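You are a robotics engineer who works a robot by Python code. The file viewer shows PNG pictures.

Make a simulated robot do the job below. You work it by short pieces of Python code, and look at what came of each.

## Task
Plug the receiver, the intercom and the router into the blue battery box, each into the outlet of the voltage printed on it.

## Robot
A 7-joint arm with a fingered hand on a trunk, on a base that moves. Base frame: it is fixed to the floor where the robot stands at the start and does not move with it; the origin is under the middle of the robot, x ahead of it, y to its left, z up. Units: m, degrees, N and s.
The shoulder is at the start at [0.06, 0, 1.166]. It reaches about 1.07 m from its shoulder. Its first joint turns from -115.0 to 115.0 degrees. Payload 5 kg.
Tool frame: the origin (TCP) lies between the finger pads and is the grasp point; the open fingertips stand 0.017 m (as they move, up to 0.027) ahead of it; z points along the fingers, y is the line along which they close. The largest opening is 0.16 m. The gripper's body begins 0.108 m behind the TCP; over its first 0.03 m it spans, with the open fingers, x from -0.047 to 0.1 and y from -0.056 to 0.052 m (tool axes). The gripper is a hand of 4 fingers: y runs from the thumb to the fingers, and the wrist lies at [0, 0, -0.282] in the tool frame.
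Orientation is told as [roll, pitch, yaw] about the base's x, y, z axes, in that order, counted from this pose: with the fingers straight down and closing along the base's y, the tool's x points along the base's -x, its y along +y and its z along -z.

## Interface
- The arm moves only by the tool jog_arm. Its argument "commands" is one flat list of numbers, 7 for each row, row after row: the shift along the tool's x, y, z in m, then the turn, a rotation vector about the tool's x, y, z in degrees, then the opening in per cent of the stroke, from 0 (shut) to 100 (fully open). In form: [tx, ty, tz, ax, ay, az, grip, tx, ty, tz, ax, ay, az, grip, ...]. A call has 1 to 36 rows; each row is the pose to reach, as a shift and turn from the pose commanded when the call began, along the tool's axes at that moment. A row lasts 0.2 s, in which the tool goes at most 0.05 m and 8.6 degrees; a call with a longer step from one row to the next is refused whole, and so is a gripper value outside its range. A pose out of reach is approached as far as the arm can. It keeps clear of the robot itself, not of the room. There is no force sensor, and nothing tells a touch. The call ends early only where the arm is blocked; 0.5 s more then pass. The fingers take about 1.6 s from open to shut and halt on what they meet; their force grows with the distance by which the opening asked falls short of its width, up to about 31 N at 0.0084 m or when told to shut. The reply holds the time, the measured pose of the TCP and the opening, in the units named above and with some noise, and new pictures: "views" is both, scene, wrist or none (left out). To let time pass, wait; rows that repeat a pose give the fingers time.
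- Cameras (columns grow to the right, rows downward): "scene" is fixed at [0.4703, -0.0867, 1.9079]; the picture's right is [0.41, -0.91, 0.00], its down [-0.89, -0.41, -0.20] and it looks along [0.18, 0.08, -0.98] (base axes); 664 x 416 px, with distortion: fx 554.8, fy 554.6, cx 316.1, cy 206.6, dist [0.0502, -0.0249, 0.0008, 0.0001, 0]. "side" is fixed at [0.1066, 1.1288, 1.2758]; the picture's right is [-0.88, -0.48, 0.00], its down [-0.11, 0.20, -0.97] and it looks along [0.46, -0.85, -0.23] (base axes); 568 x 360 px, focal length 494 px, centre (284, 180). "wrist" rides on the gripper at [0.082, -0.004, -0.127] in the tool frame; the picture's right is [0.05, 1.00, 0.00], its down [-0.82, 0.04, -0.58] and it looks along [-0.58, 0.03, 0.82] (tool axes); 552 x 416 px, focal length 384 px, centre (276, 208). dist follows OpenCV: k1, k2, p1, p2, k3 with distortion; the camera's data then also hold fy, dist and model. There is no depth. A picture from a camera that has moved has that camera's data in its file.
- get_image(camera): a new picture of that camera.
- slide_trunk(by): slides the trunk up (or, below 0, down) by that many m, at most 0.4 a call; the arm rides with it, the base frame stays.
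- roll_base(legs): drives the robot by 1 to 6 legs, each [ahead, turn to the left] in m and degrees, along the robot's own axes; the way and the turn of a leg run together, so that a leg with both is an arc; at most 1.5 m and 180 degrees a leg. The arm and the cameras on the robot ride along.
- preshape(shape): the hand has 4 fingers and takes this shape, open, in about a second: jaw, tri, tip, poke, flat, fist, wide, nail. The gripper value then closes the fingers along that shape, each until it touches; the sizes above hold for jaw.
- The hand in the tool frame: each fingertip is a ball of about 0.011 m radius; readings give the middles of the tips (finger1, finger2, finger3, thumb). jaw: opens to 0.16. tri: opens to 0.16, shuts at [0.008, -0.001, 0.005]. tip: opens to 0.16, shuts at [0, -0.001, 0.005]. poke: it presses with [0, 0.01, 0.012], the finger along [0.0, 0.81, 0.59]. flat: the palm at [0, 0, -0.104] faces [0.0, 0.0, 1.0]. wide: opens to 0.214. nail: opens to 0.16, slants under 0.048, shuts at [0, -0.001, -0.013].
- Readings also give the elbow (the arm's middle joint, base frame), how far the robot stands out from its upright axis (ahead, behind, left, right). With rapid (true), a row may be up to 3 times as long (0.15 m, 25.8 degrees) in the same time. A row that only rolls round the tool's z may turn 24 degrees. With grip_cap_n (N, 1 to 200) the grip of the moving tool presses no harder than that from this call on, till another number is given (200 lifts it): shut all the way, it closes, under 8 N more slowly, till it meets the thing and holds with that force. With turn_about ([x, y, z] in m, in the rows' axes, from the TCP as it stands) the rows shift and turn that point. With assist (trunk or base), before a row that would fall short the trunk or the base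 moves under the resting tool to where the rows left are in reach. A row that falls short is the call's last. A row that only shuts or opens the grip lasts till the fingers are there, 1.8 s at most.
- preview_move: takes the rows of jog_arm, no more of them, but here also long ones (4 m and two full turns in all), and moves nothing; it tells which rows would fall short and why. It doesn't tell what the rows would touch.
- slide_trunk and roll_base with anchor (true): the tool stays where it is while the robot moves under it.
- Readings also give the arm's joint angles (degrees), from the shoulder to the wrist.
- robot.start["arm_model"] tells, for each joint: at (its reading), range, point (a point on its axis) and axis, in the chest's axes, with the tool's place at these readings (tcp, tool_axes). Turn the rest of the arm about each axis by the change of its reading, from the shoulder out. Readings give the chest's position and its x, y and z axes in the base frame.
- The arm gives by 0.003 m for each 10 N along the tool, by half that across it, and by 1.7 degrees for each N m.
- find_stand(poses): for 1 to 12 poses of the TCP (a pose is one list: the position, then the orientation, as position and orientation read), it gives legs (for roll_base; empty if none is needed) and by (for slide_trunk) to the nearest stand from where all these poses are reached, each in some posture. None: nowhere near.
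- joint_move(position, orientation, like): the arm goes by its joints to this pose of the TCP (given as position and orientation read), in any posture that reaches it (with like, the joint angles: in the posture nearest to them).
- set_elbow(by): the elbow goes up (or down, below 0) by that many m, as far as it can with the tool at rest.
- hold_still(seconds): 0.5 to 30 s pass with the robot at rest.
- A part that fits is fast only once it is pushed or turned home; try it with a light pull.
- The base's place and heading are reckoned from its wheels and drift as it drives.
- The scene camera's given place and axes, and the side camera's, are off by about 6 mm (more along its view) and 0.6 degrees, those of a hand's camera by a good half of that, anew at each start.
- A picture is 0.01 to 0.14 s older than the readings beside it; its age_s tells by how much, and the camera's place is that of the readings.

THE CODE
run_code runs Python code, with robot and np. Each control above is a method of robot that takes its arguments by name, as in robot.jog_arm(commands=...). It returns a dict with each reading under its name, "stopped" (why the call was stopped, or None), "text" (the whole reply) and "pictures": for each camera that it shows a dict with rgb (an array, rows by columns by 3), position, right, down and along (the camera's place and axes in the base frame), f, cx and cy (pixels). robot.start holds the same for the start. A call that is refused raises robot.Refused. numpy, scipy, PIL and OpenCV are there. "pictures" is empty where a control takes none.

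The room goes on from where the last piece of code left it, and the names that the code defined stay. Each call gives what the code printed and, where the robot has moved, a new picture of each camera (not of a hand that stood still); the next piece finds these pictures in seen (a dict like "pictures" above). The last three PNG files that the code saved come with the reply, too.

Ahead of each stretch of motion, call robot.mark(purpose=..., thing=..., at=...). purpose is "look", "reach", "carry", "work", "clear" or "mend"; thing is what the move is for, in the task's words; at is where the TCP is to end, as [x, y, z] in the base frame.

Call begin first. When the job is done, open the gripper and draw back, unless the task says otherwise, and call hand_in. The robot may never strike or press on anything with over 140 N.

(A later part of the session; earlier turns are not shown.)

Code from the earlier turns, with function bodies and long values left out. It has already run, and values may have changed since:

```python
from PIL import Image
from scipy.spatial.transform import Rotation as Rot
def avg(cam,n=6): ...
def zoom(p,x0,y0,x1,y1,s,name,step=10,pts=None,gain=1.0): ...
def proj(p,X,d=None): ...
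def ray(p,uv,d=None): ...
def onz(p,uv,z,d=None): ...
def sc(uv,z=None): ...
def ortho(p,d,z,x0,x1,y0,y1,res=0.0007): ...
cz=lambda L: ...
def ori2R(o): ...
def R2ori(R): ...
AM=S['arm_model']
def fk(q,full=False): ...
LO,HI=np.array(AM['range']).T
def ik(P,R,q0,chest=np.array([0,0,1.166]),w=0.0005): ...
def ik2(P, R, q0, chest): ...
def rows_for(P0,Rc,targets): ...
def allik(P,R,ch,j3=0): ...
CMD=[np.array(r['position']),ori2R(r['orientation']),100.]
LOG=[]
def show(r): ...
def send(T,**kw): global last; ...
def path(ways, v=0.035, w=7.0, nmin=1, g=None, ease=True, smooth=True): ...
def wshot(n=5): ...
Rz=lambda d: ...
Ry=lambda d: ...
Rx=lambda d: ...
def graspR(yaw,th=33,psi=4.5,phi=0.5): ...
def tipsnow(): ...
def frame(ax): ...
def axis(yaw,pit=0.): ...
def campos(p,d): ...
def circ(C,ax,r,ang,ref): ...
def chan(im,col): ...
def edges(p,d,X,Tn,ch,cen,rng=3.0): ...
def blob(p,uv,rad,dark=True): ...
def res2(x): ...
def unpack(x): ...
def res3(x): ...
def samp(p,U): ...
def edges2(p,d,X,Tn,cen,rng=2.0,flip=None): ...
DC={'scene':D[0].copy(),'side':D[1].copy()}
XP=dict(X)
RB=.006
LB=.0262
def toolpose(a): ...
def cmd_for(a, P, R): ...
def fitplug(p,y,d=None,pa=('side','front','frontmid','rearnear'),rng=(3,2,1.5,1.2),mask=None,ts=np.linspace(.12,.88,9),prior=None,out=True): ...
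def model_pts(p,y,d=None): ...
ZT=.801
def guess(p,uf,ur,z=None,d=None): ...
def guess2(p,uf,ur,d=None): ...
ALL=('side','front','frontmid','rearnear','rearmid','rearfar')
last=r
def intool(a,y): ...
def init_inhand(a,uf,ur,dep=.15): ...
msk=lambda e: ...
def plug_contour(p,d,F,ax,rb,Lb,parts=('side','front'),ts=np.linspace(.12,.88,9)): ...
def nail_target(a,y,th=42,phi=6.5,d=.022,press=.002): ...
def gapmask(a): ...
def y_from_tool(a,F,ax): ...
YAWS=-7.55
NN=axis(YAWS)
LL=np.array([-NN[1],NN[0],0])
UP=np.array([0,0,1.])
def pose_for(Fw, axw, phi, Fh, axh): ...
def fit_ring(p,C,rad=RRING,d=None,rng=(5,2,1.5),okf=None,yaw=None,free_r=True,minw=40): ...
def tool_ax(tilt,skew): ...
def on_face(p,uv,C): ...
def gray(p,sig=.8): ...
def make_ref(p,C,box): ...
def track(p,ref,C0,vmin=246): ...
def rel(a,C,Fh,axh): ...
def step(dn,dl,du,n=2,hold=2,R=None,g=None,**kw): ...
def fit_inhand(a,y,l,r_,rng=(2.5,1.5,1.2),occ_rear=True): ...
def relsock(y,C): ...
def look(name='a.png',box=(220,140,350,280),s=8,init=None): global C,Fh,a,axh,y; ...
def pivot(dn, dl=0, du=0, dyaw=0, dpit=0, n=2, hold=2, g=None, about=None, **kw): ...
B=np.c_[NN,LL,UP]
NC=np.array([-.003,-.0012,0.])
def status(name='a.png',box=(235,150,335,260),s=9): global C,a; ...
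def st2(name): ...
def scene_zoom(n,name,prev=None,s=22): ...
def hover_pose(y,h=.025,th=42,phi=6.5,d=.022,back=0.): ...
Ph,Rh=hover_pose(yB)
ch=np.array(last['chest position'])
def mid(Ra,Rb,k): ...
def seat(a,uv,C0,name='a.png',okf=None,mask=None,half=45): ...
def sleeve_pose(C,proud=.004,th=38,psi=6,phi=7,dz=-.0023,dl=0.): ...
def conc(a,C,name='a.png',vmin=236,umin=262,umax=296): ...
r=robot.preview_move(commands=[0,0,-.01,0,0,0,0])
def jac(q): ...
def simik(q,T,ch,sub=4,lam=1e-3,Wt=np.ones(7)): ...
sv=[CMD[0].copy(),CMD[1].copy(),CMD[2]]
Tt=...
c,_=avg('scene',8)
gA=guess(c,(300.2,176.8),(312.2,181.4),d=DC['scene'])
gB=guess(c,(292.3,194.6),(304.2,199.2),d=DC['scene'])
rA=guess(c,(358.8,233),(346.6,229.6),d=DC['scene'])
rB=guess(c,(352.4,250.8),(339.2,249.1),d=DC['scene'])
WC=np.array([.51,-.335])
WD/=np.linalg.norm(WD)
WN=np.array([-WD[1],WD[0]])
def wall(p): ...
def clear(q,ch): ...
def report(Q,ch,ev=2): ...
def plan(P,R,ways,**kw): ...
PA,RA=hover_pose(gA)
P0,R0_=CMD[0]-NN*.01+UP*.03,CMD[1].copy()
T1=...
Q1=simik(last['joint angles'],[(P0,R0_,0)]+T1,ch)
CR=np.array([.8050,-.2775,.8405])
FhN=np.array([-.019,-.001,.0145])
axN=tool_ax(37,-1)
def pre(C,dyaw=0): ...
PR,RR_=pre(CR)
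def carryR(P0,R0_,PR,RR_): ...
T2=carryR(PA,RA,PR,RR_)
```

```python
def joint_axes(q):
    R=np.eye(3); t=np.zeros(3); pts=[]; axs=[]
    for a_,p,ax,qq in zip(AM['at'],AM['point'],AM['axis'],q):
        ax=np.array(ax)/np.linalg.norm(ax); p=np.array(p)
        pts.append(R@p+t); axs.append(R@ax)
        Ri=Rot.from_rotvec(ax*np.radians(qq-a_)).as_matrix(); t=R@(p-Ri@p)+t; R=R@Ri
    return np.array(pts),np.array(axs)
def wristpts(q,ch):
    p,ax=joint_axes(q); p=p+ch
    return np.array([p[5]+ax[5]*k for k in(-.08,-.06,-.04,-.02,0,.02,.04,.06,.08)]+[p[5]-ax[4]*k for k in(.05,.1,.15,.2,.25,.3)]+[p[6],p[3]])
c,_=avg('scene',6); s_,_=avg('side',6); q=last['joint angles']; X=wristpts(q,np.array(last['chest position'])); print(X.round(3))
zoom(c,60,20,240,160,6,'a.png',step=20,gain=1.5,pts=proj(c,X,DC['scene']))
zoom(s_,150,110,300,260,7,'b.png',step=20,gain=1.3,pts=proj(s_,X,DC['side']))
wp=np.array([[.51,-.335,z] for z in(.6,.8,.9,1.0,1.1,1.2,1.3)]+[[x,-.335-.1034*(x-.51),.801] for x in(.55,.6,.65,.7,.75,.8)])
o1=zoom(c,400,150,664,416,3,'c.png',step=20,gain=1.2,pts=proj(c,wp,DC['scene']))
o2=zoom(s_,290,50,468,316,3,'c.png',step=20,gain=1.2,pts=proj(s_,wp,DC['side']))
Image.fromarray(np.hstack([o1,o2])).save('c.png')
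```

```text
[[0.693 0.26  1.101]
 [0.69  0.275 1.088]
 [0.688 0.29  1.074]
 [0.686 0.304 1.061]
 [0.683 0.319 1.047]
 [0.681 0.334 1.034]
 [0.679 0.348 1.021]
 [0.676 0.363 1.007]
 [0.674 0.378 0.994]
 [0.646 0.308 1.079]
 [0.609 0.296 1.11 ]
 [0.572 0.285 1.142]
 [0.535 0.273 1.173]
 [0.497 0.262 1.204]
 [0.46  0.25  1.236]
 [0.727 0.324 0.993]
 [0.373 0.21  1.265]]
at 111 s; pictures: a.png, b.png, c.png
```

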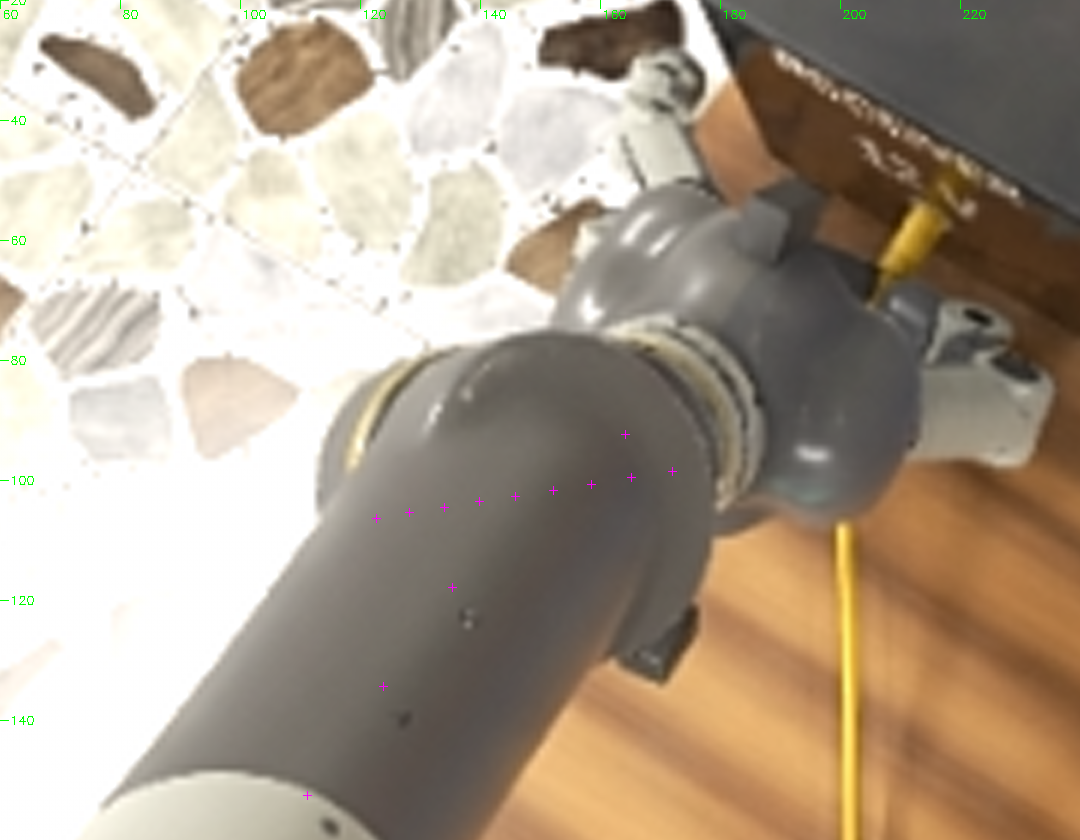

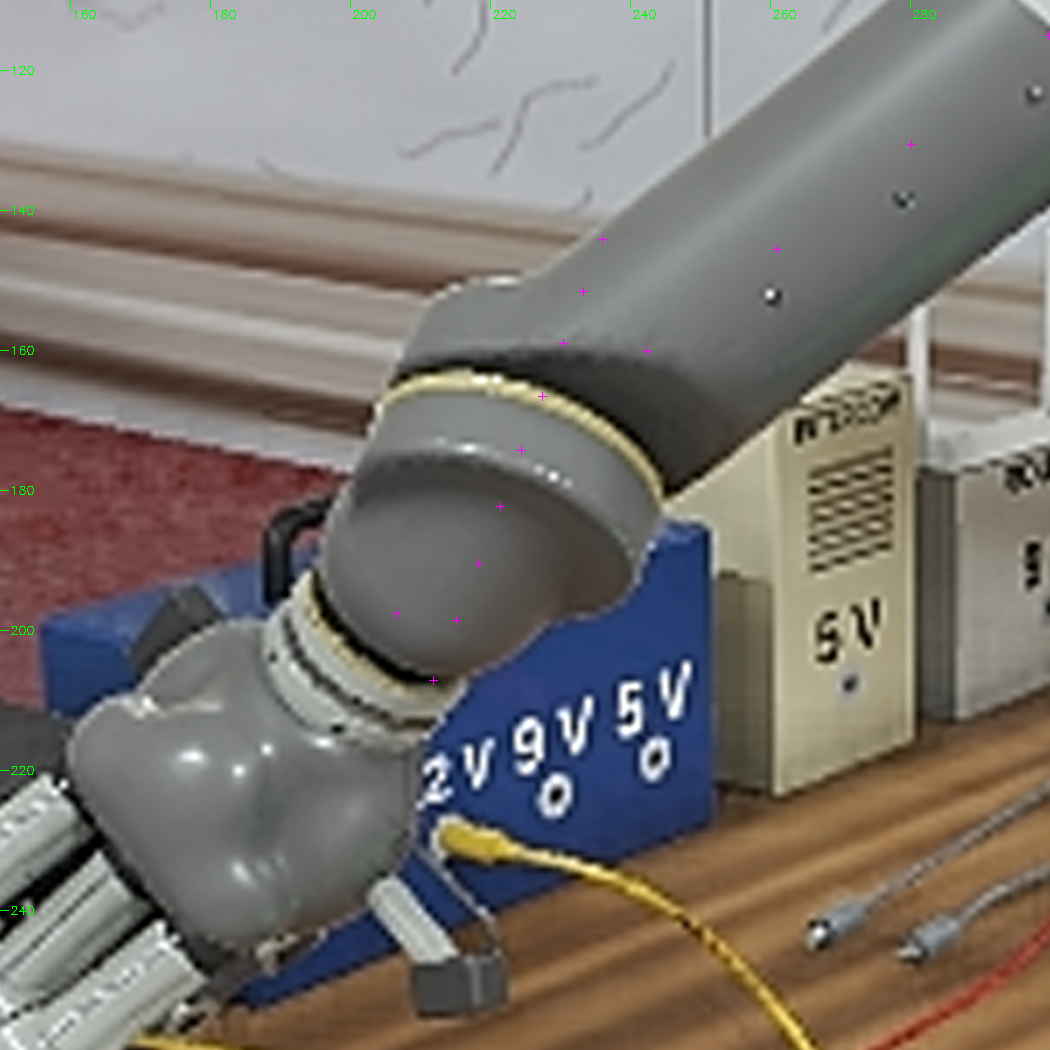

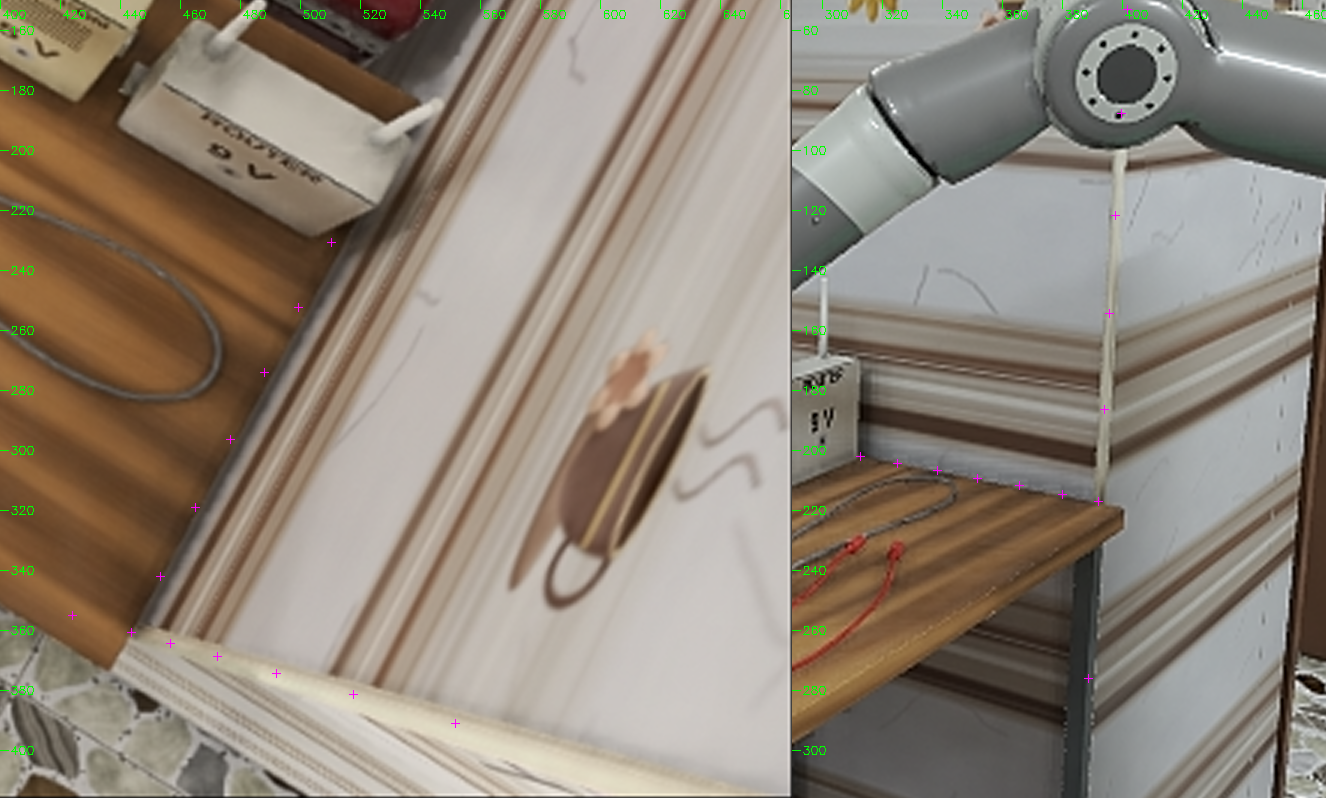

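```python
def tri(pairs):
    A=np.zeros((3,3)); b=np.zeros(3)
    for p,uv,d in pairs:
        c0,v=ray(p,uv,d); M=np.eye(3)-np.outer(v,v); A+=M; b+=M@c0
    return np.linalg.solve(A,b)
o1=zoom(c,430,335,560,400,8,'c.png',step=10,gain=1.2); o2=zoom(s_,370,90,420,230,7,'b.png',step=10,gain=1.2)
print(tri([(c,(456,359.5),DC['scene']),(s_,(391,202),DC['side'])]),tri([(c,(511.5,375),DC['scene']),(s_,(395,108),DC['side'])]))
print(onz(c,(436,372),ZT,DC['scene']),onz(c,(510,238),ZT,DC['scene']),onz(c,(470,314),ZT,DC['scene']))
WD=NN[:2].copy(); WN=LL[:2].copy()
def clear2(q,ch):
    p,ax=joint_axes(q); p=p+ch; d=[]
    d.append(wall(p[5])-.05)
    n=np.r_[WN,0]; rad=.05*np.sqrt(1-(ax[5]@n)**2)
    d.append(min(wall(p[5]-ax[5]*.06)-max(rad,.025),wall(p[5]-ax[5]*.085)-.7*rad,wall(p[5]+ax[5]*.025)-rad))
    d.append(min(wall(p[5]-ax[4]*k-ax[5]*.03*max(0,1-k/.25))-.053 for k in np.linspace(0,.4,9)))
    d.append(wall(p[3])-.1)
    return np.array(d),p[3],-ax[5]
for nm,(P,R) in dict(pre=pose_for(CR,axis(YAWS+2),3,FhN,axN),slv=sleeve_pose(CR,0,35,4,5)).items():
    for j3 in(-60,-30,0,30):
        for q in allik(P,R,ch,j3):
            if (q>LO).all() and (q<HI).all():
                d,e,o=clear2(q,ch); print(nm,q.round(0),d.round(3),e.round(2),o.round(1))
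```

```text
[ 0.5191 -0.3445  0.8455] [ 0.5203 -0.3456  1.1394]
[ 0.4842 -0.3287  0.801 ] [ 0.7859 -0.3694  0.801 ] [ 0.6126 -0.3496  0.801 ]
pre [-12.  76. -60.  87.  99.  62. 170.] [0.032 0.028 0.033 0.285] [0.44 0.04 1.24] [-1.   0.3 -0.1]
pre [-12.  76. -60.  87. -48. -62.  23.] [0.032 0.026 0.037 0.285] [0.44 0.04 1.24] [0.4 0.3 0.9]
pre [  5.  60. -30.  87.  89.  37. 167.] [0.032 0.028 0.034 0.2  ] [ 0.41 -0.05  1.33] [-0.9  0.3 -0.1]
pre [  5.  60. -30.  87. -72. -37.   6.] [0.032 0.03  0.03  0.2  ] [ 0.41 -0.05  1.33] [0.4 0.  0.9]
pre [ 26.  55.   0.  87. -97. -16.   2.] [0.032 0.031 0.028 0.135] [ 0.37 -0.15  1.35] [ 0.4 -0.1  0.9]
pre [ 46.  60.  30.  87. -54.   8. -72.] [ 0.032 -0.009  0.003  0.113] [ 0.32 -0.24  1.33] [-0.2 -0.8  0.5]
pre [ 46.  60.  30.  87. 130.  -8. 112.] [0.032 0.031 0.026 0.113] [ 0.32 -0.24  1.33] [-0.5  0.8  0.2]
slv [-10.  78. -60.  85.  96.  67. 168.] [0.016 0.013 0.017 0.271] [0.44 0.03 1.23] [-1.   0.2 -0.1]
slv [-10.  78. -60.  85. -48. -67.  24.] [0.016 0.011 0.022 0.271] [0.44 0.03 1.23] [0.4 0.3 0.9]
slv [  7.  62. -30.  85.  84.  42. 168.] [0.016 0.013 0.017 0.189] [ 0.41 -0.06  1.32] [-1.   0.2 -0.1]
slv [  7.  62. -30.  85. -74. -42.   9.] [0.016 0.014 0.016 0.189] [ 0.41 -0.06  1.32] [0.4 0.  0.9]
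slv [  27.   57.    0.   85. -104.  -21.    9.] [0.016 0.014 0.016 0.126] [ 0.37 -0.16  1.34] [0.4 0.  0.9]
slv [  47.   62.   30.   85.  -23.   11. -107.] [ 0.016 -0.025 -0.013  0.11 ] [ 0.32 -0.25  1.32] [-0.5 -0.8  0.2]
slv [ 47.  62.  30.  85. 162. -10.  78.] [0.016 0.016 0.013 0.11 ] [ 0.32 -0.25  1.32] [-0.1  0.8  0.6]
at 111 s; pictures: c.png, b.png
```

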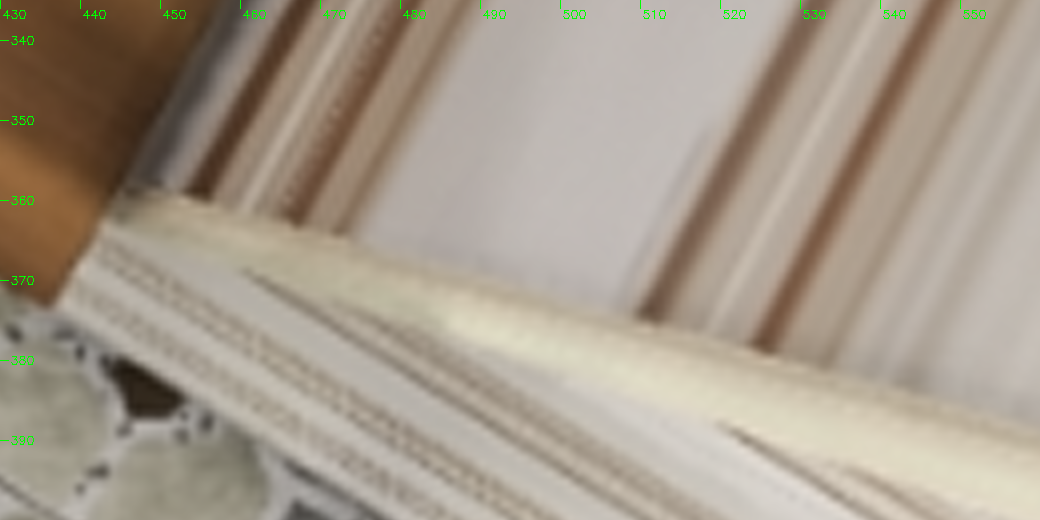

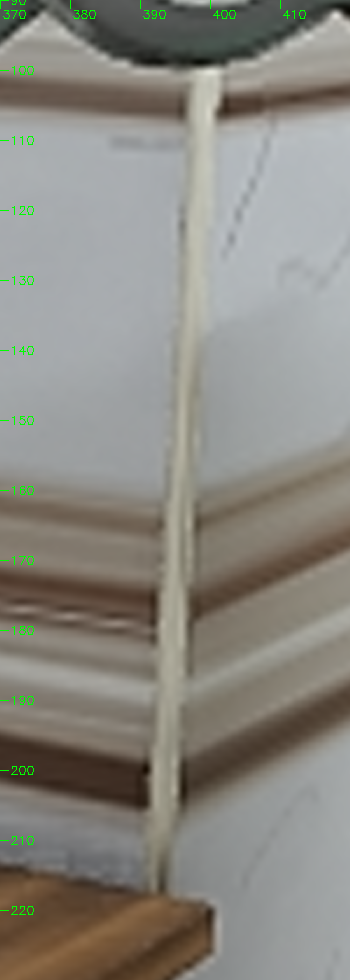

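```python
P0,R0_=CMD[0]-NN*.01+UP*.03,CMD[1].copy()
q00=simik(last['joint angles'],[(P0,R0_,0)],ch)[-1]
for th1,ph1 in((55,6),(62,6),(70,6),(55,20),(62,20),(50,25)):
    ways=[(np.array([.775,.27,.92]),graspR(0,th1,0,ph1)),(np.array([.73,.13,.92]),graspR(50,(th1+42)/2+4,0,(ph1+6.5)/2)),(PA,RA)]
    T1=plan(P0,R0_,ways,v=.03,w=7); Q1=simik(q00,T1,ch,sub=2)
    print(th1,ph1,len(T1),Q1[-1].round(0),'max step',np.abs(np.diff(Q1,axis=0)).max(0).round(0))
```

```text
55 6 19 [  -2.   75.  -30.   56.  -79. -104.   -6.] max step [ 7.  5.  7. 11.  9.  9.  6.]
62 6 19 [  -8.   79.  -43.   56.  -63. -113.   -4.] max step [ 9.  4. 11. 12.  9. 12.  8.]
70 6 20 [ -12.   85.  -57.   56.  -43. -123.    2.] max step [11.  7. 13. 11. 11. 13.  9.]
55 20 19 [   0.   74.  -24.   56.  -86. -101.   -7.] max step [ 7.  5.  4. 12. 11. 12.  6.]
62 20 20 [  -6.   78.  -39.   56.  -68. -110.   -5.] max step [ 6.  4.  7. 12. 10. 14.  8.]
50 25 19 [   7.   72.   -9.   56. -103.  -93.   -6.] max step [ 7.  6.  4. 11. 13. 12.  5.]
at 111 s; pictures: none, as the robot has not moved
```

```python
def boxdef(L,Rr,dep,top):
    l=np.array(L)@B; r=np.array(Rr)@B; f=(l[0]+r[0])/2-.0015
    return np.array([f,r[1]+.002,.8]),np.array([f+dep,l[1]+.002,top])
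BOX=dict(rcv=boxdef(XP['rBFL'],XP['rBFR'],.11,.909),bat=boxdef(XP['bBFL'],XP['bBFR'],.11,.929),itc=boxdef(XP['iBFL'],XP['iBFR'],.11,.972),rtr=boxdef(XP['oBFL'],XP['oBFR'],.075,.921))
def dbox(p):
    u=p@B; return min((np.linalg.norm(np.maximum(np.maximum(lo-u,u-hi),0)),k) for k,(lo,hi) in BOX.items())
HS=dict(palm=((0,0,-.135),.06),cam=((.085,-.004,-.127),.022),bump=((-.05,.02,-.12),.016),fl=((0,0,-.2),.042),thumb=((0,-.075,-.065),.022),thumb2=((0,-.05,-.03),.016),
        f1=((.03,.125,-.015),.011),f3=((-.03,.125,-.015),.011),f3c=((-.03,.11,-.003),.011),f1c=((.03,.11,-.003),.011),f3k=((-.03,.1,-.05),.014))
def spheres(q,ch):
    P,R=fk(q); P=P+ch; S={k:(P+R@np.array(p),r) for k,(p,r) in HS.items()}
    p,ax=joint_axes(q); p=p+ch
    S['wr']=(p[5],.052); S['wr2']=(p[5]-ax[5]*.045,.05)
    for k in(.06,.12,.2,.3): S['fa%d'%(k*100)]=(p[5]-ax[4]*k-ax[5]*.03*max(0,1-k/.25),.053)
    S['elb']=(p[3],.1); return S
def check(Q,ch,ev=2):
    for i,q in enumerate(Q):
        if i%ev and i<len(Q)-1: continue
        S=spheres(q,ch)
        b=min((dbox(p)[0]-r,k,dbox(p)[1]) for k,(p,r) in S.items()); w=min((wall(p)-r,k) for k,(p,r) in S.items()); t=min((p[2]-r-ZT,k) for k,(p,r) in S.items())
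        print(i,q.round(0),'box %.3f %s %s'%b,'wall %.3f %s'%w,'table %.3f %s'%t)
ways=[(np.array([.775,.27,.915]),graspR(0,54,0,14)),(np.array([.725,.13,.91]),graspR(50,51,0,10)),(PA,RA)]
T1=plan(P0,R0_,ways,v=.03,w=7); Q1=simik(q00,T1,ch,sub=2); check(Q1,ch)
PR,RR_=pose_for(CR-NN*.024-UP*.006,axis(YAWS+2),4,FhN,axN)
T2=carryR(PA,RA,PR,RR_); Q2=simik(Q1[-1],T2,ch,sub=2); print('carry'); check(Q2,ch)
```

```text
0 [-39.  62. -19.  73. -11.  10. -45.] box 0.033 f3c rcv wall 0.473 elb table 0.054 f1c
2 [-48.  55. -29.  93.  -3. -11. -36.] box 0.078 f3c rcv wall 0.508 elb table 0.094 f1c
4 [-48.  52. -31. 106.   2. -30. -32.] box 0.105 thumb2 bat wall 0.466 wr2 table 0.097 cam
6 [-35.  47. -25. 111. -19. -42. -29.] box 0.105 thumb2 bat wall 0.384 wr2 table 0.098 cam
8 [-24.  46. -23. 111. -39. -53. -24.] box 0.101 thumb bat wall 0.313 wr2 table 0.099 cam
10 [-16.  49. -24. 106. -55. -64. -18.] box 0.082 thumb bat wall 0.255 wr2 table 0.098 f1c
12 [-11.  53. -25.  96. -67. -75. -13.] box 0.059 thumb bat wall 0.215 wr table 0.091 f1c
14 [ -7.  59. -26.  84. -75. -85. -11.] box 0.039 thumb bat wall 0.186 wr table 0.069 f1c
16 [ -3.  67. -26.  69. -82. -94.  -9.] box 0.022 thumb bat wall 0.172 wr table 0.038 f1c
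18 [  -0.   74.  -25.   56.  -85. -101.   -7.] box 0.012 thumb bat wall 0.170 wr table 0.013 f1c
carry
0 [ -1.  72. -26.  60. -85. -99.  -7.] box 0.014 thumb bat wall 0.163 wr table 0.020 f1c
2 [ -2.  65. -29.  73. -82. -92.  -9.] box 0.026 thumb bat wall 0.137 wr table 0.047 f1c
4 [ -3.  59. -31.  83. -80. -86.  -9.] box 0.035 thumb itc wall 0.115 wr table 0.067 f1c
6 [ -4.  56. -34.  91. -77. -79.  -9.] box 0.049 thumb itc wall 0.098 wr table 0.076 f1c
8 [ -5.  53. -36.  97. -73. -73.  -9.] box 0.066 thumb itc wall 0.082 wr table 0.079 f1c
10 [ -5.  51. -38. 102. -70. -67.  -8.] box 0.086 thumb rtr wall 0.069 wr table 0.082 f1c
12 [ -6.  50. -40. 105. -66. -61.  -6.] box 0.099 thumb2 rtr wall 0.060 wr table 0.082 f1c
14 [ -6.  51. -41. 106. -63. -55.  -3.] box 0.101 thumb2 rtr wall 0.050 wr table 0.076 f1c
16 [ -4.  55. -41. 102. -60. -49.   1.] box 0.065 f3c itc wall 0.020 thumb table 0.051 f1c
18 [ -2.  61. -40.  94. -60. -46.   5.] box 0.027 f3c itc wall -0.002 thumb table 0.023 f1c
19 [ -1.  63. -39.  92. -61. -46.   6.] box 0.017 f3c itc wall -0.005 thumb table 0.015 f1c
at 111 s; pictures: none, as the robot has not moved
```

```python
WC=np.array([.517,-.342]); HS['thumb']=((0,-.066,-.05),.019)
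Pc,R0_=CMD[0].copy(),CMD[1].copy(); P1=Pc+NN*.001+UP*.001
T0=[(P1,R0_,7),(P1,R0_,13),(P1,R0_,13),(P1-NN*.003+UP*.008,R0_,13),(Pc-NN*.009+UP*.024,R0_,13)]
sv=list(CMD); CMD[2]=13
T1=plan(T0[-1][0],R0_,[(np.array([.775,.27,.915]),graspR(0,54,0,14)),(np.array([.725,.13,.91]),graspR(50,51,0,10)),(PA,RA)],v=.03,w=7); CMD[:]=sv
T1+=[T1[-1]]*2
print(robot.preview_move(commands=rows_for(CMD[0],CMD[1],T0+T1))['text'])
robot.mark(purpose='clear',thing="yellow plug in the receiver",at=[float(v) for v in T0[-1][0]])
send(T0)
a=wshot(); zoom(a,220,120,330,230,8,'b.png',gain=1.4)
robot.mark(purpose='reach',thing="grey lead's far plug (for the router)",at=[float(v) for v in PA-UP*.027])
send(T1)
a=wshot(); zoom(a,200,80,380,260,5,'a.png',gain=1.3,pts=model_pts(a,gA));
```

```text
every row is in reach
fingertips at the last pose, as now bent (base frame): [[0.633, 0.019, 0.819], [0.72, 0.034, 0.842], [0.636, 0.065, 0.858], [0.744, 0.034, 0.84]]
t 112.7 pos [0.8511, 0.3406, 0.8513] ori [8.8, -38.5, -7.1] w 0.0219 stopped None
 tips [[0.03, 0.1249, -0.0147], [-0.0002, 0.0209, -0.0117], [-0.0297, 0.125, -0.0151], [-0.0003, -0.0226, -0.0141]]
 q [-36.5, 66.0, -16.6, 65.5, -12.4, 15.8, -47.8] elbow [0.3613, 0.2126, 1.2877] chest [0.0007, -0.0001, 1.1664]
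t 117.1 pos [0.7285, 0.0409, 0.8322] ori [8.6, -41.7, 86.7] w 0.0218 stopped None
 tips [[0.03, 0.1249, -0.0147], [-0.0002, 0.0209, -0.0117], [-0.0297, 0.125, -0.0151], [-0.0003, -0.0226, -0.0141]]
 q [0.5, 73.9, -23.8, 56.1, -86.7, -100.4, -6.5] elbow [0.4427, -0.0194, 1.2387] chest [0.001, -0.001, 1.1672]
at 117 s; pictures: scene, wrist, side, b.png, a.png
```

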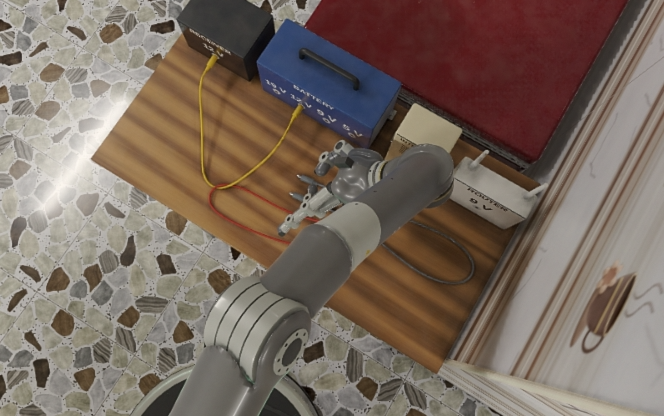

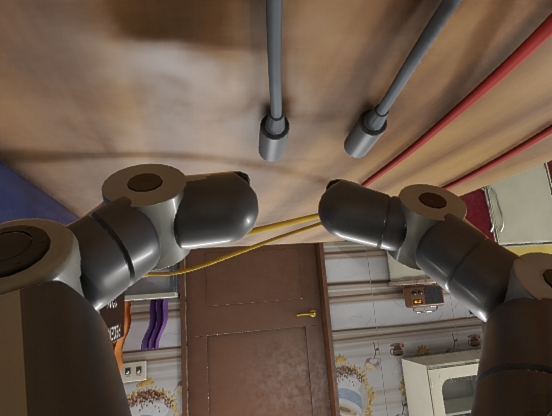

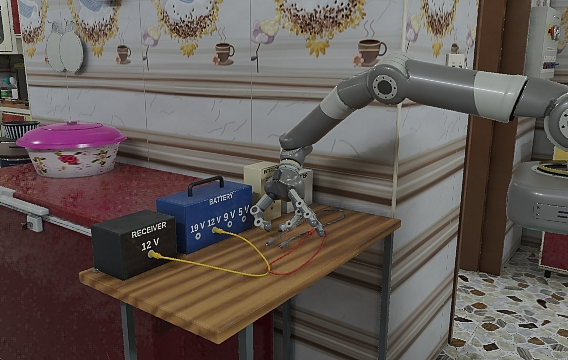

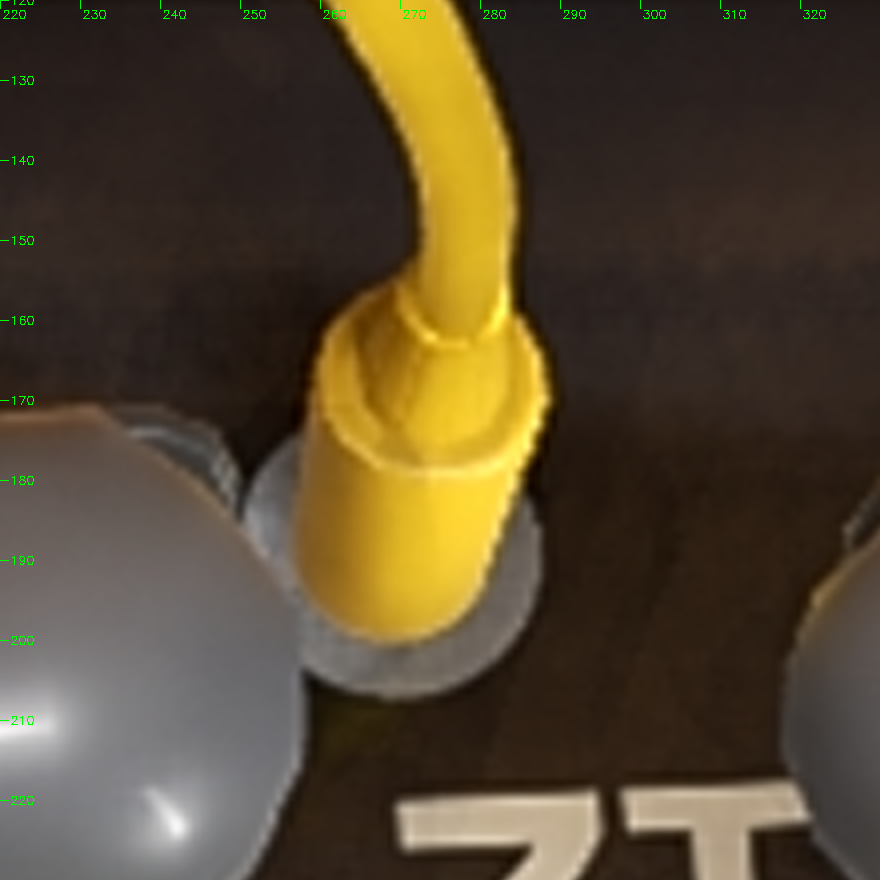

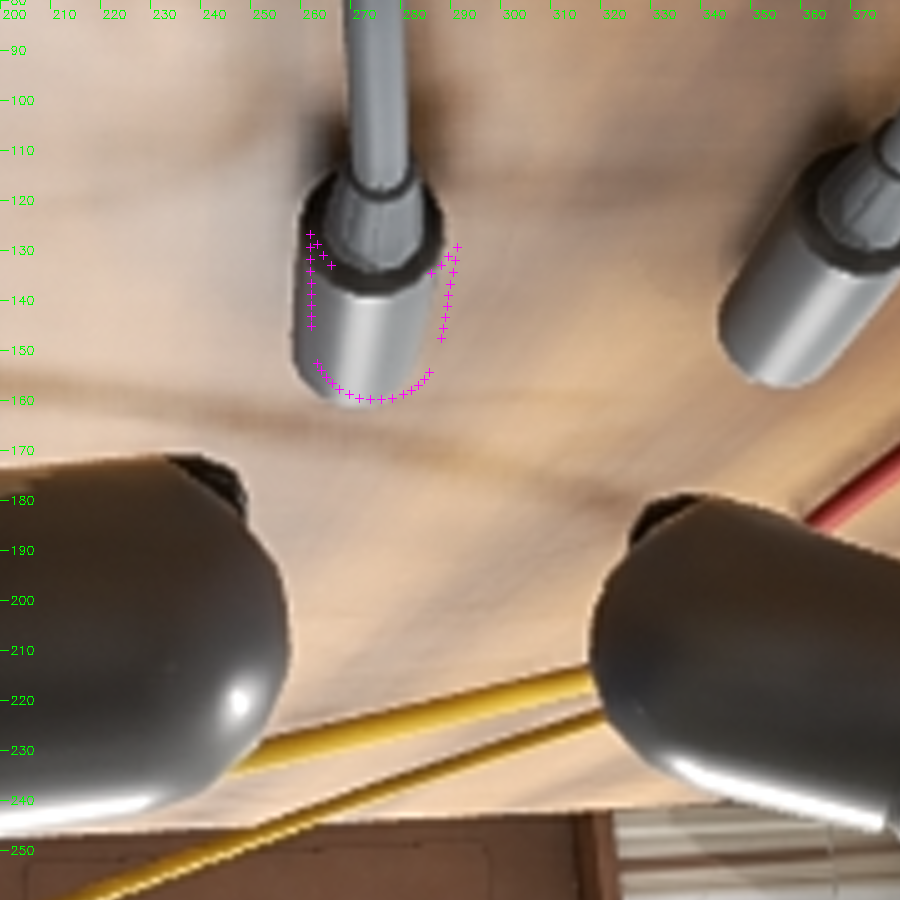

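```python
for i in(14,15,16,18,20,21,22,48,49,50):
    r=LOG[i]; P=np.array(r['position']); R=ori2R(r['orientation']); t=np.array(r['fingertips'])
    print(i,r['orientation'],P,'f1',t[0],(P+R@t[0]).round(4),'f2z,thz',(P+R@t[1])[2].round(4),(P+R@t[3])[2].round(4))
y=guess2(a,(271,148.5),(274.5,124.5)); y,E=fitplug(a,y,pa=ALL,rng=(2,1.5,1.2),prior=lambda y:[(min(y[2],y[2]-LB*np.sin(np.radians(y[4])))-ZT-RB)/.0007])
zoom(a,240,100,310,175,12,'a.png',gain=1.3,pts=E)
print(toolpose(a)[0],last['position'],CMD[0])
for th in(42,36,30):
  for phi in(6.5,9,11):
    R=graspR(y[3],th,0,phi); P=np.array([0,0,ZT+.0062])-R@NC
    print(th,phi,'f1 open/curl clearance',[round((P+R@np.array(t))[2]-.011-ZT,4) for t in((.03,.125,-.015),(.03,.111,-.004))])
```

```text
14 [3.3, -20.5, 99.5] [0.6677 0.3152 0.8024] f1 [ 0.0296  0.1243 -0.0146] [0.552  0.26   0.8124] f2z,thz 0.8144 0.8137
15 [3.4, -20.3, 99.4] [0.6669 0.3161 0.8022] f1 [ 0.0303  0.1173 -0.0093] [0.5575 0.2635 0.8069] f2z,thz 0.8145 0.8146
16 [2.8, -20.4, 99.5] [0.6673 0.3149 0.8323] f1 [0.03   0.1    0.0021] [0.5735 0.2697 0.8245] f2z,thz 0.8444 0.845
18 [5.8, -16.9, 86.0] [0.6842 0.3127 0.8078] f1 [ 0.0302  0.1218 -0.0125] [0.5621 0.2851 0.8227] f2z,thz 0.8212 0.8181
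20 [8.1, -41.7, 82.3] [0.6842 0.3054 0.8062] f1 [ 0.0301  0.1249 -0.0161] [0.5579 0.2773 0.8112] f2z,thz 0.8173 0.8142
21 [9.1, -41.5, 81.4] [0.6836 0.3054 0.8062] f1 [ 0.0305  0.1202 -0.011 ] [0.5616 0.2807 0.8084] f2z,thz 0.8151 0.8148
22 [8.3, -41.6, 82.0] [0.6852 0.3053 0.8408] f1 [ 0.0305  0.1101 -0.0043] [0.5729 0.2845 0.8356] f2z,thz 0.8495 0.8484
48 [8.1, -41.7, 84.1] [0.6294 0.2921 0.8041] f1 [ 0.0302  0.1248 -0.0149] [0.5041 0.2608 0.8082] f2z,thz 0.8142 0.8125
49 [8.2, -41.7, 84.0] [0.6278 0.2916 0.8057] f1 [ 0.0299  0.1117 -0.0057] [0.5148 0.2666 0.8019] f2z,thz 0.8149 0.8138
50 [8.4, -41.6, 84.0] [0.6288 0.2924 0.8306] f1 [ 0.0294  0.1105 -0.0022] [0.5168 0.2698 0.8248] f2z,thz 0.8398 0.8383
plug [ 0.73    0.0716  0.8062 90.7298  0.3612] rms px 0.33 sd [0.0001 0.0008 0.0003 0.1933 0.2224]
[0.7283 0.0416 0.8338] [0.7285, 0.0409, 0.8322] [0.728  0.0432 0.8303]
42 6.5 f1 open/curl clearance [np.float64(-0.0014), np.float64(-0.0111)]
42 9 f1 open/curl clearance [np.float64(0.0041), np.float64(-0.0061)]
42 11 f1 open/curl clearance [np.float64(0.0085), np.float64(-0.0021)]
36 6.5 f1 open/curl clearance [np.float64(0.0023), np.float64(-0.0082)]
36 9 f1 open/curl clearance [np.float64(0.0078), np.float64(-0.0032)]
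36 11 f1 open/curl clearance [np.float64(0.0122), np.float64(0.0007)]
30 6.5 f1 open/curl clearance [np.float64(0.006), np.float64(-0.0051)]
30 9 f1 open/curl clearance [np.float64(0.0115), np.float64(-0.0001)]
30 11 f1 open/curl clearance [np.float64(0.0158), np.float64(0.0038)]
at 117 s; pictures: a.png
```

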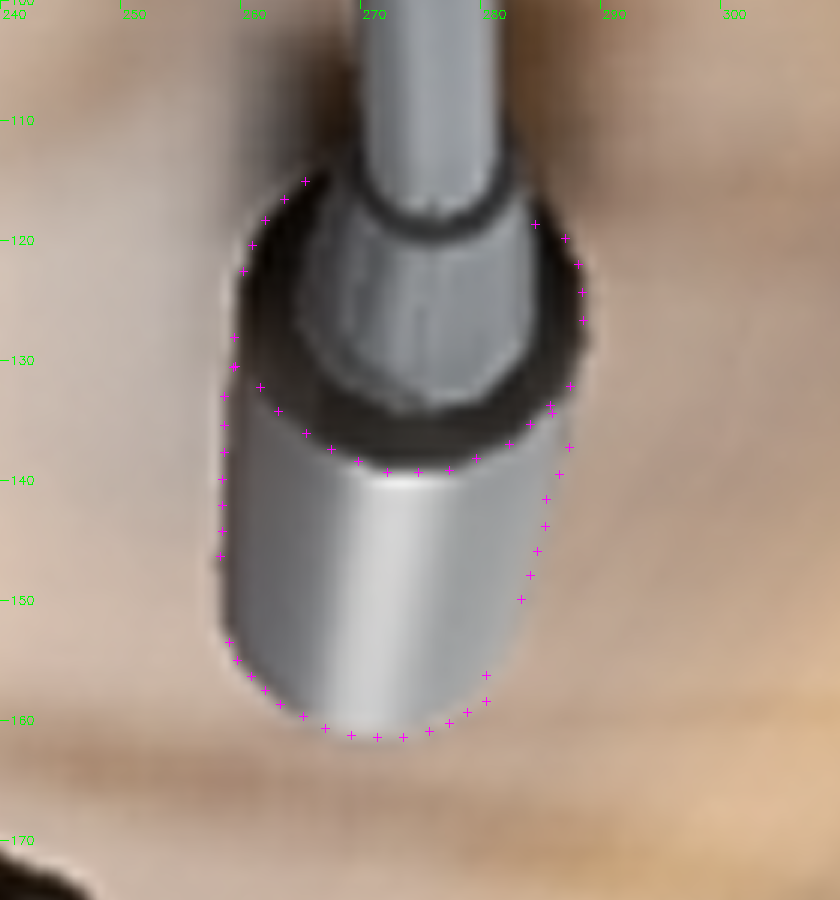

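```python
Pt,Rt=nail_target(a,y,th=37,phi=8.3,d=.021,press=.0015); print(Pt-CMD[0],R2ori(Rt))
P0,R0_=CMD[0].copy(),CMD[1].copy()
T=[(P0+(Pt-P0)*k,mid(R0_,Rt,min(1,k*1.4)),13) for k in(.35,.7,.92,1,1,1)]
send(T)
a=wshot(); zoom(a,220,140,350,270,7,'a.png',gain=1.3,pts=model_pts(a,y)); print(toolpose(a)[0]-CMD[0],np.array(last['position'])-CMD[0])
```

```text
[ 0.0005  0.0067 -0.0297] [ 10.5539 -36.5251  84.3975]
t 118.5 pos [0.7306, 0.0496, 0.8044] ori [10.0, -36.3, 84.6] w 0.0215 stopped None
 tips [[0.03, 0.1249, -0.0147], [-0.0002, 0.0209, -0.0117], [-0.0297, 0.125, -0.0151], [-0.0003, -0.0216, -0.0149]]
 q [-2.7, 75.7, -26.5, 55.6, -88.7, -96.2, -4.9] elbow [0.443, 0.0054, 1.2288] chest [-0.0006, -0.0002, 1.1669]
[-0.0002 -0.0002  0.0043] [ 0.0021 -0.0003  0.0038]
at 119 s; pictures: scene, wrist, side, a.png
```

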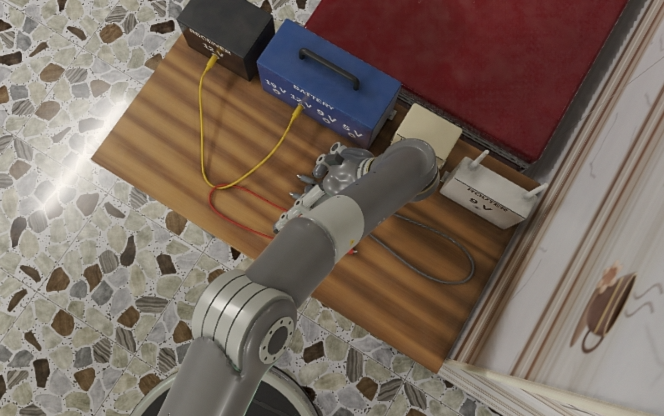

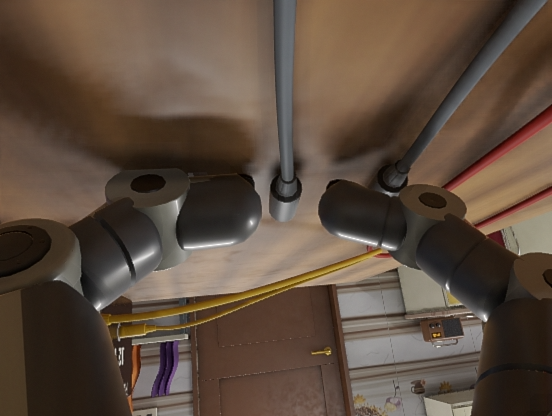

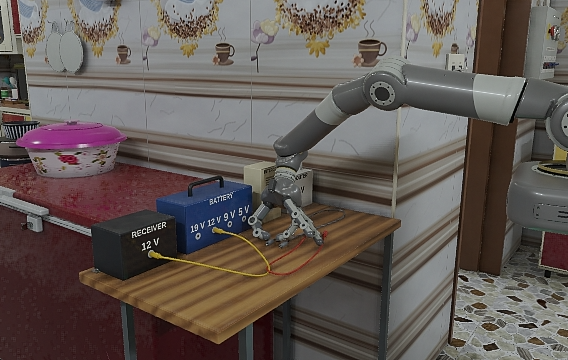

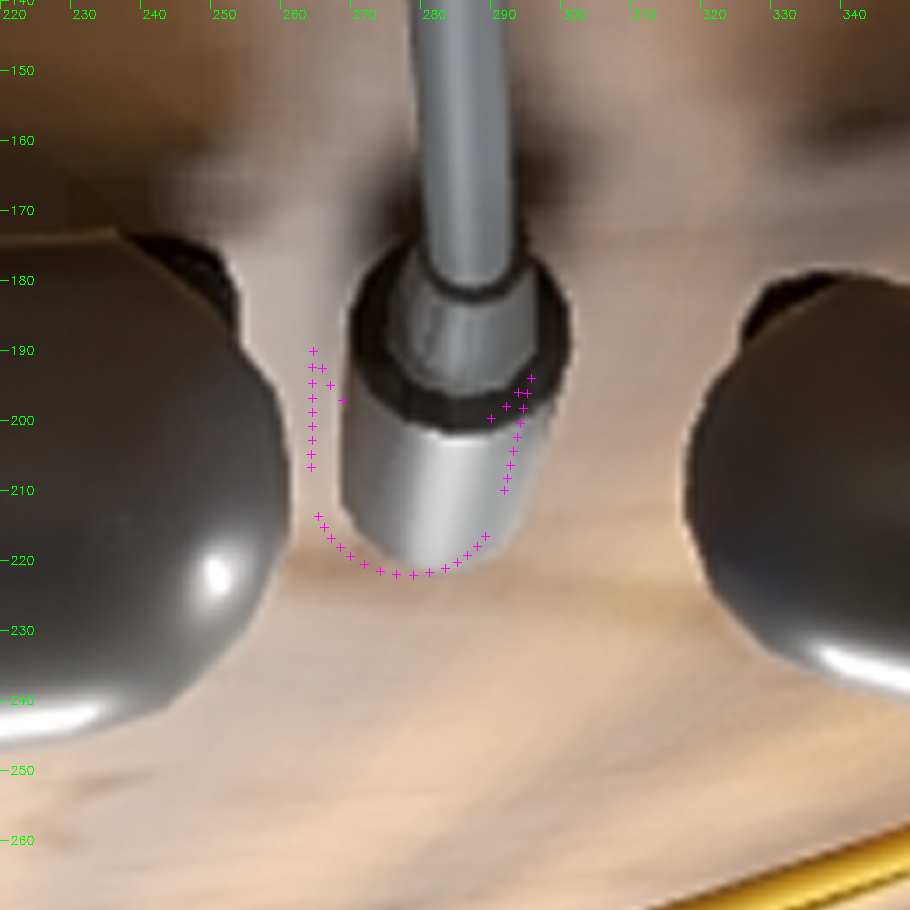

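```python
P1=CMD[0]+UP*.0013+np.array([-.001,0,0]); R1=CMD[1]
send([(P1,R1,13),(P1,R1,0)],grip_cap_n=5)
robot.mark(purpose='carry',thing="grey lead's plug to the router's 9 V socket",at=[float(v) for v in PR])
send([(P1+UP*h,R1,0) for h in(.004,.011,.019,.025,.025)])
a=wshot(); zoom(a,220,140,350,270,7,'a.png',gain=1.3);
```

```text
t 120.2 pos [0.7281, 0.0497, 0.804] ori [10.3, -36.3, 84.5] w 0.0054 stopped None
 tips [[0.0309, 0.117, -0.0078], [0.0005, 0.0108, -0.0117], [-0.03, 0.1176, -0.0076], [-0.0004, -0.0174, -0.0149]]
 q [-2.8, 75.6, -26.5, 55.9, -88.7, -96.2, -4.9] elbow [0.4444, 0.0036, 1.2262] chest [-0.0004, -0.0002, 1.1668]
t 121.7 pos [0.7275, 0.0496, 0.8282] ori [10.5, -36.3, 84.4] w 0.0042 stopped None
 tips [[0.0302, 0.1093, -0.0024], [0.0005, 0.0108, -0.0117], [-0.0299, 0.1093, -0.0029], [-0.0001, -0.0167, -0.0138]]
 q [-3.0, 73.0, -26.5, 57.4, -89.1, -97.5, -3.7] elbow [0.4401, 0.0033, 1.2462] chest [-0.0001, -0.0002, 1.1668]
at 122 s; pictures: scene, wrist, side, a.png
```

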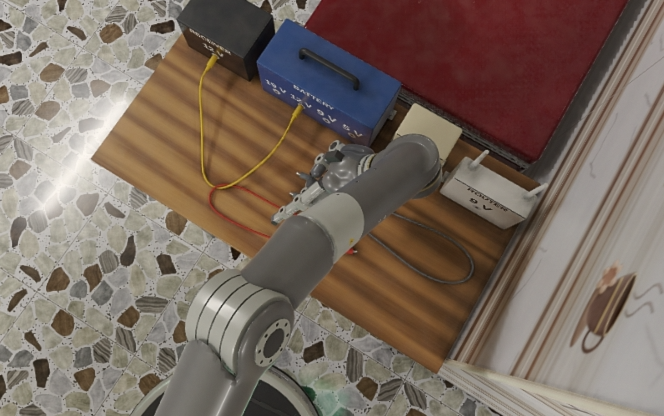

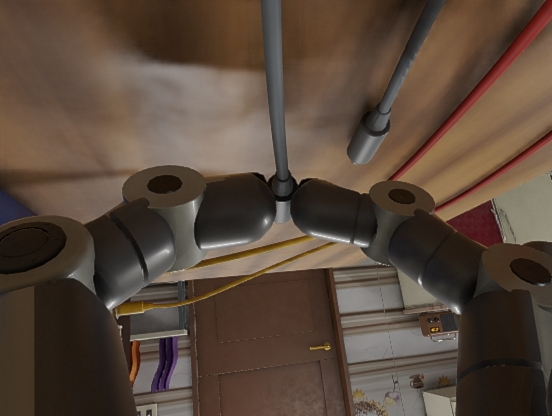

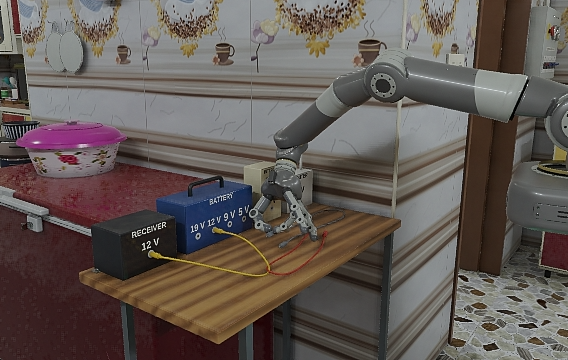

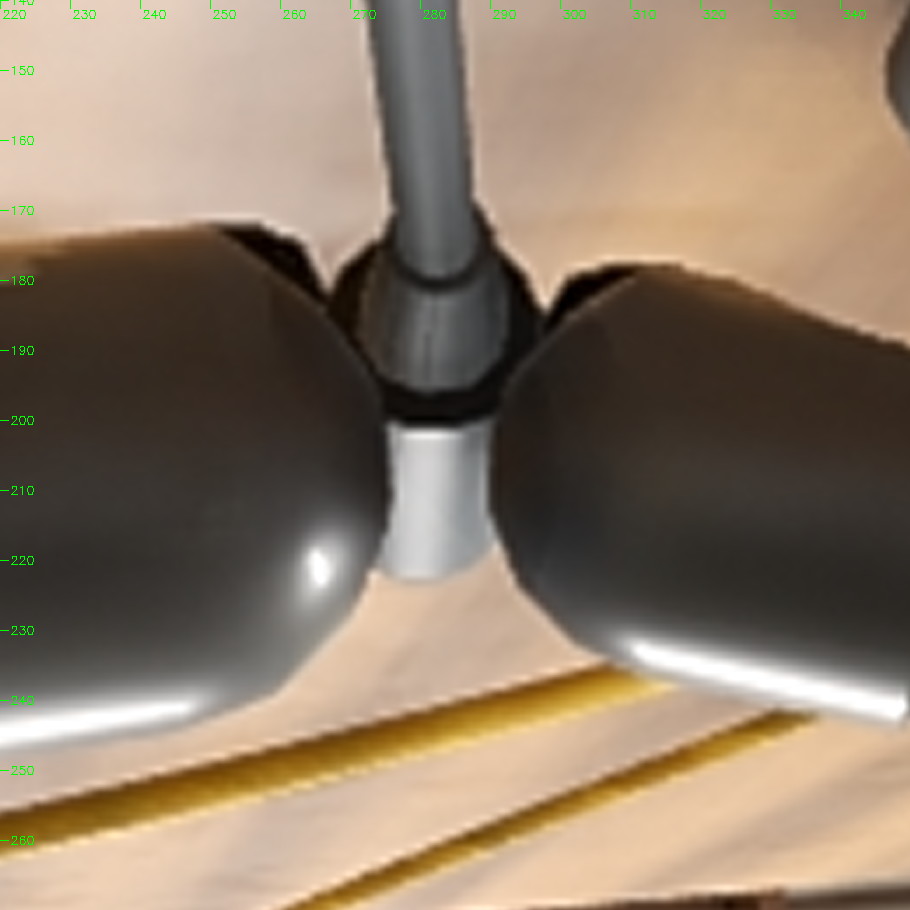

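```python
l,r_=gapmask(a); print(l,r_)
y,E=fit_inhand(a,y_from_tool(a,np.array([-.019,-.001,.0135]),tool_ax(35,-.5)),l,r_); Fh,axh=intool(a,y)
zoom(a,250,160,315,235,12,'a.png',gain=1.6,pts=E)
C=CR.copy()
PR,RR_=pose_for(C-NN*.026-UP*.006+LL*.001,axis(YAWS+1),4.5,Fh,axh); print(PR,R2ori(RR_))
P0,R0_=CMD[0].copy(),CMD[1].copy()
T2=plan(P0,R0_,[(np.array([.722,-.01,.885]),mid(R0_,RR_,.35)),(np.array([.715,-.15,.90]),mid(R0_,RR_,.85)),(PR-NN*.025+UP*.025+LL*.015,RR_),(PR,RR_)],v=.022,w=6)
T2+=[T2[-1]]*2
Q2=simik(last['joint angles'],T2,ch,sub=2); check(Q2,ch)
print(robot.preview_move(commands=rows_for(CMD[0],CMD[1],T2))['text'])
```

```text
276 290
inhand rms 0.3 32 sd [0.0002 0.0006 0.0002 0.3677 0.2077]
front in tool [-0.0195 -0.0009  0.0128] tilt 34.8 skew -1.2
[ 0.7563 -0.269   0.834 ] [  5.4671 -34.5819 -10.8904]
0 [ -3.  71. -27.  61. -88. -96.  -4.] box 0.029 thumb bat wall 0.195 wr table 0.022 f1c
2 [ -5.  64. -30.  73. -86. -89.  -5.] box 0.035 thumb bat wall 0.173 wr table 0.047 f1c
4 [ -6.  59. -32.  82. -84. -82.  -4.] box 0.043 thumb itc wall 0.154 wr table 0.066 f1c
6 [ -8.  55. -34.  90. -81. -75.  -4.] box 0.052 thumb itc wall 0.140 wr table 0.075 f1c
8 [ -9.  53. -36.  96. -77. -69.  -3.] box 0.064 thumb itc wall 0.127 wr table 0.079 f1c
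10 [-10.  51. -38. 100. -74. -63.  -1.] box 0.076 thumb itc wall 0.116 wr table 0.082 f1c
12 [-11.  50. -40. 104. -71. -56.   1.] box 0.089 thumb2 itc wall 0.108 wr table 0.084 f1c
14 [-11.  50. -42. 105. -68. -51.   4.] box 0.094 thumb2 rtr wall 0.100 wr table 0.083 f1c
16 [ -8.  52. -42. 103. -67. -49.   6.] box 0.076 f3c itc wall 0.075 wr table 0.071 f1c
18 [ -5.  56. -42.  99. -65. -47.   8.] box 0.050 f3c itc wall 0.040 thumb table 0.049 f1c
20 [ -2.  61. -41.  93. -65. -46.  11.] box 0.024 f3c itc wall 0.019 thumb table 0.024 f1c
22 [ -2.  63. -40.  91. -65. -46.  12.] box 0.015 f3c itc wall 0.016 thumb table 0.016 f1c
23 [ -2.  63. -40.  91. -65. -46.  12.] box 0.015 f3c itc wall 0.016 thumb table 0.016 f1c
every row is in reach
fingertips at the last pose, as now bent (base frame): [[0.745, -0.157, 0.83], [0.751, -0.258, 0.846], [0.793, -0.167, 0.864], [0.746, -0.286, 0.846]]
at 122 s; pictures: scene, wrist, side, a.png
```

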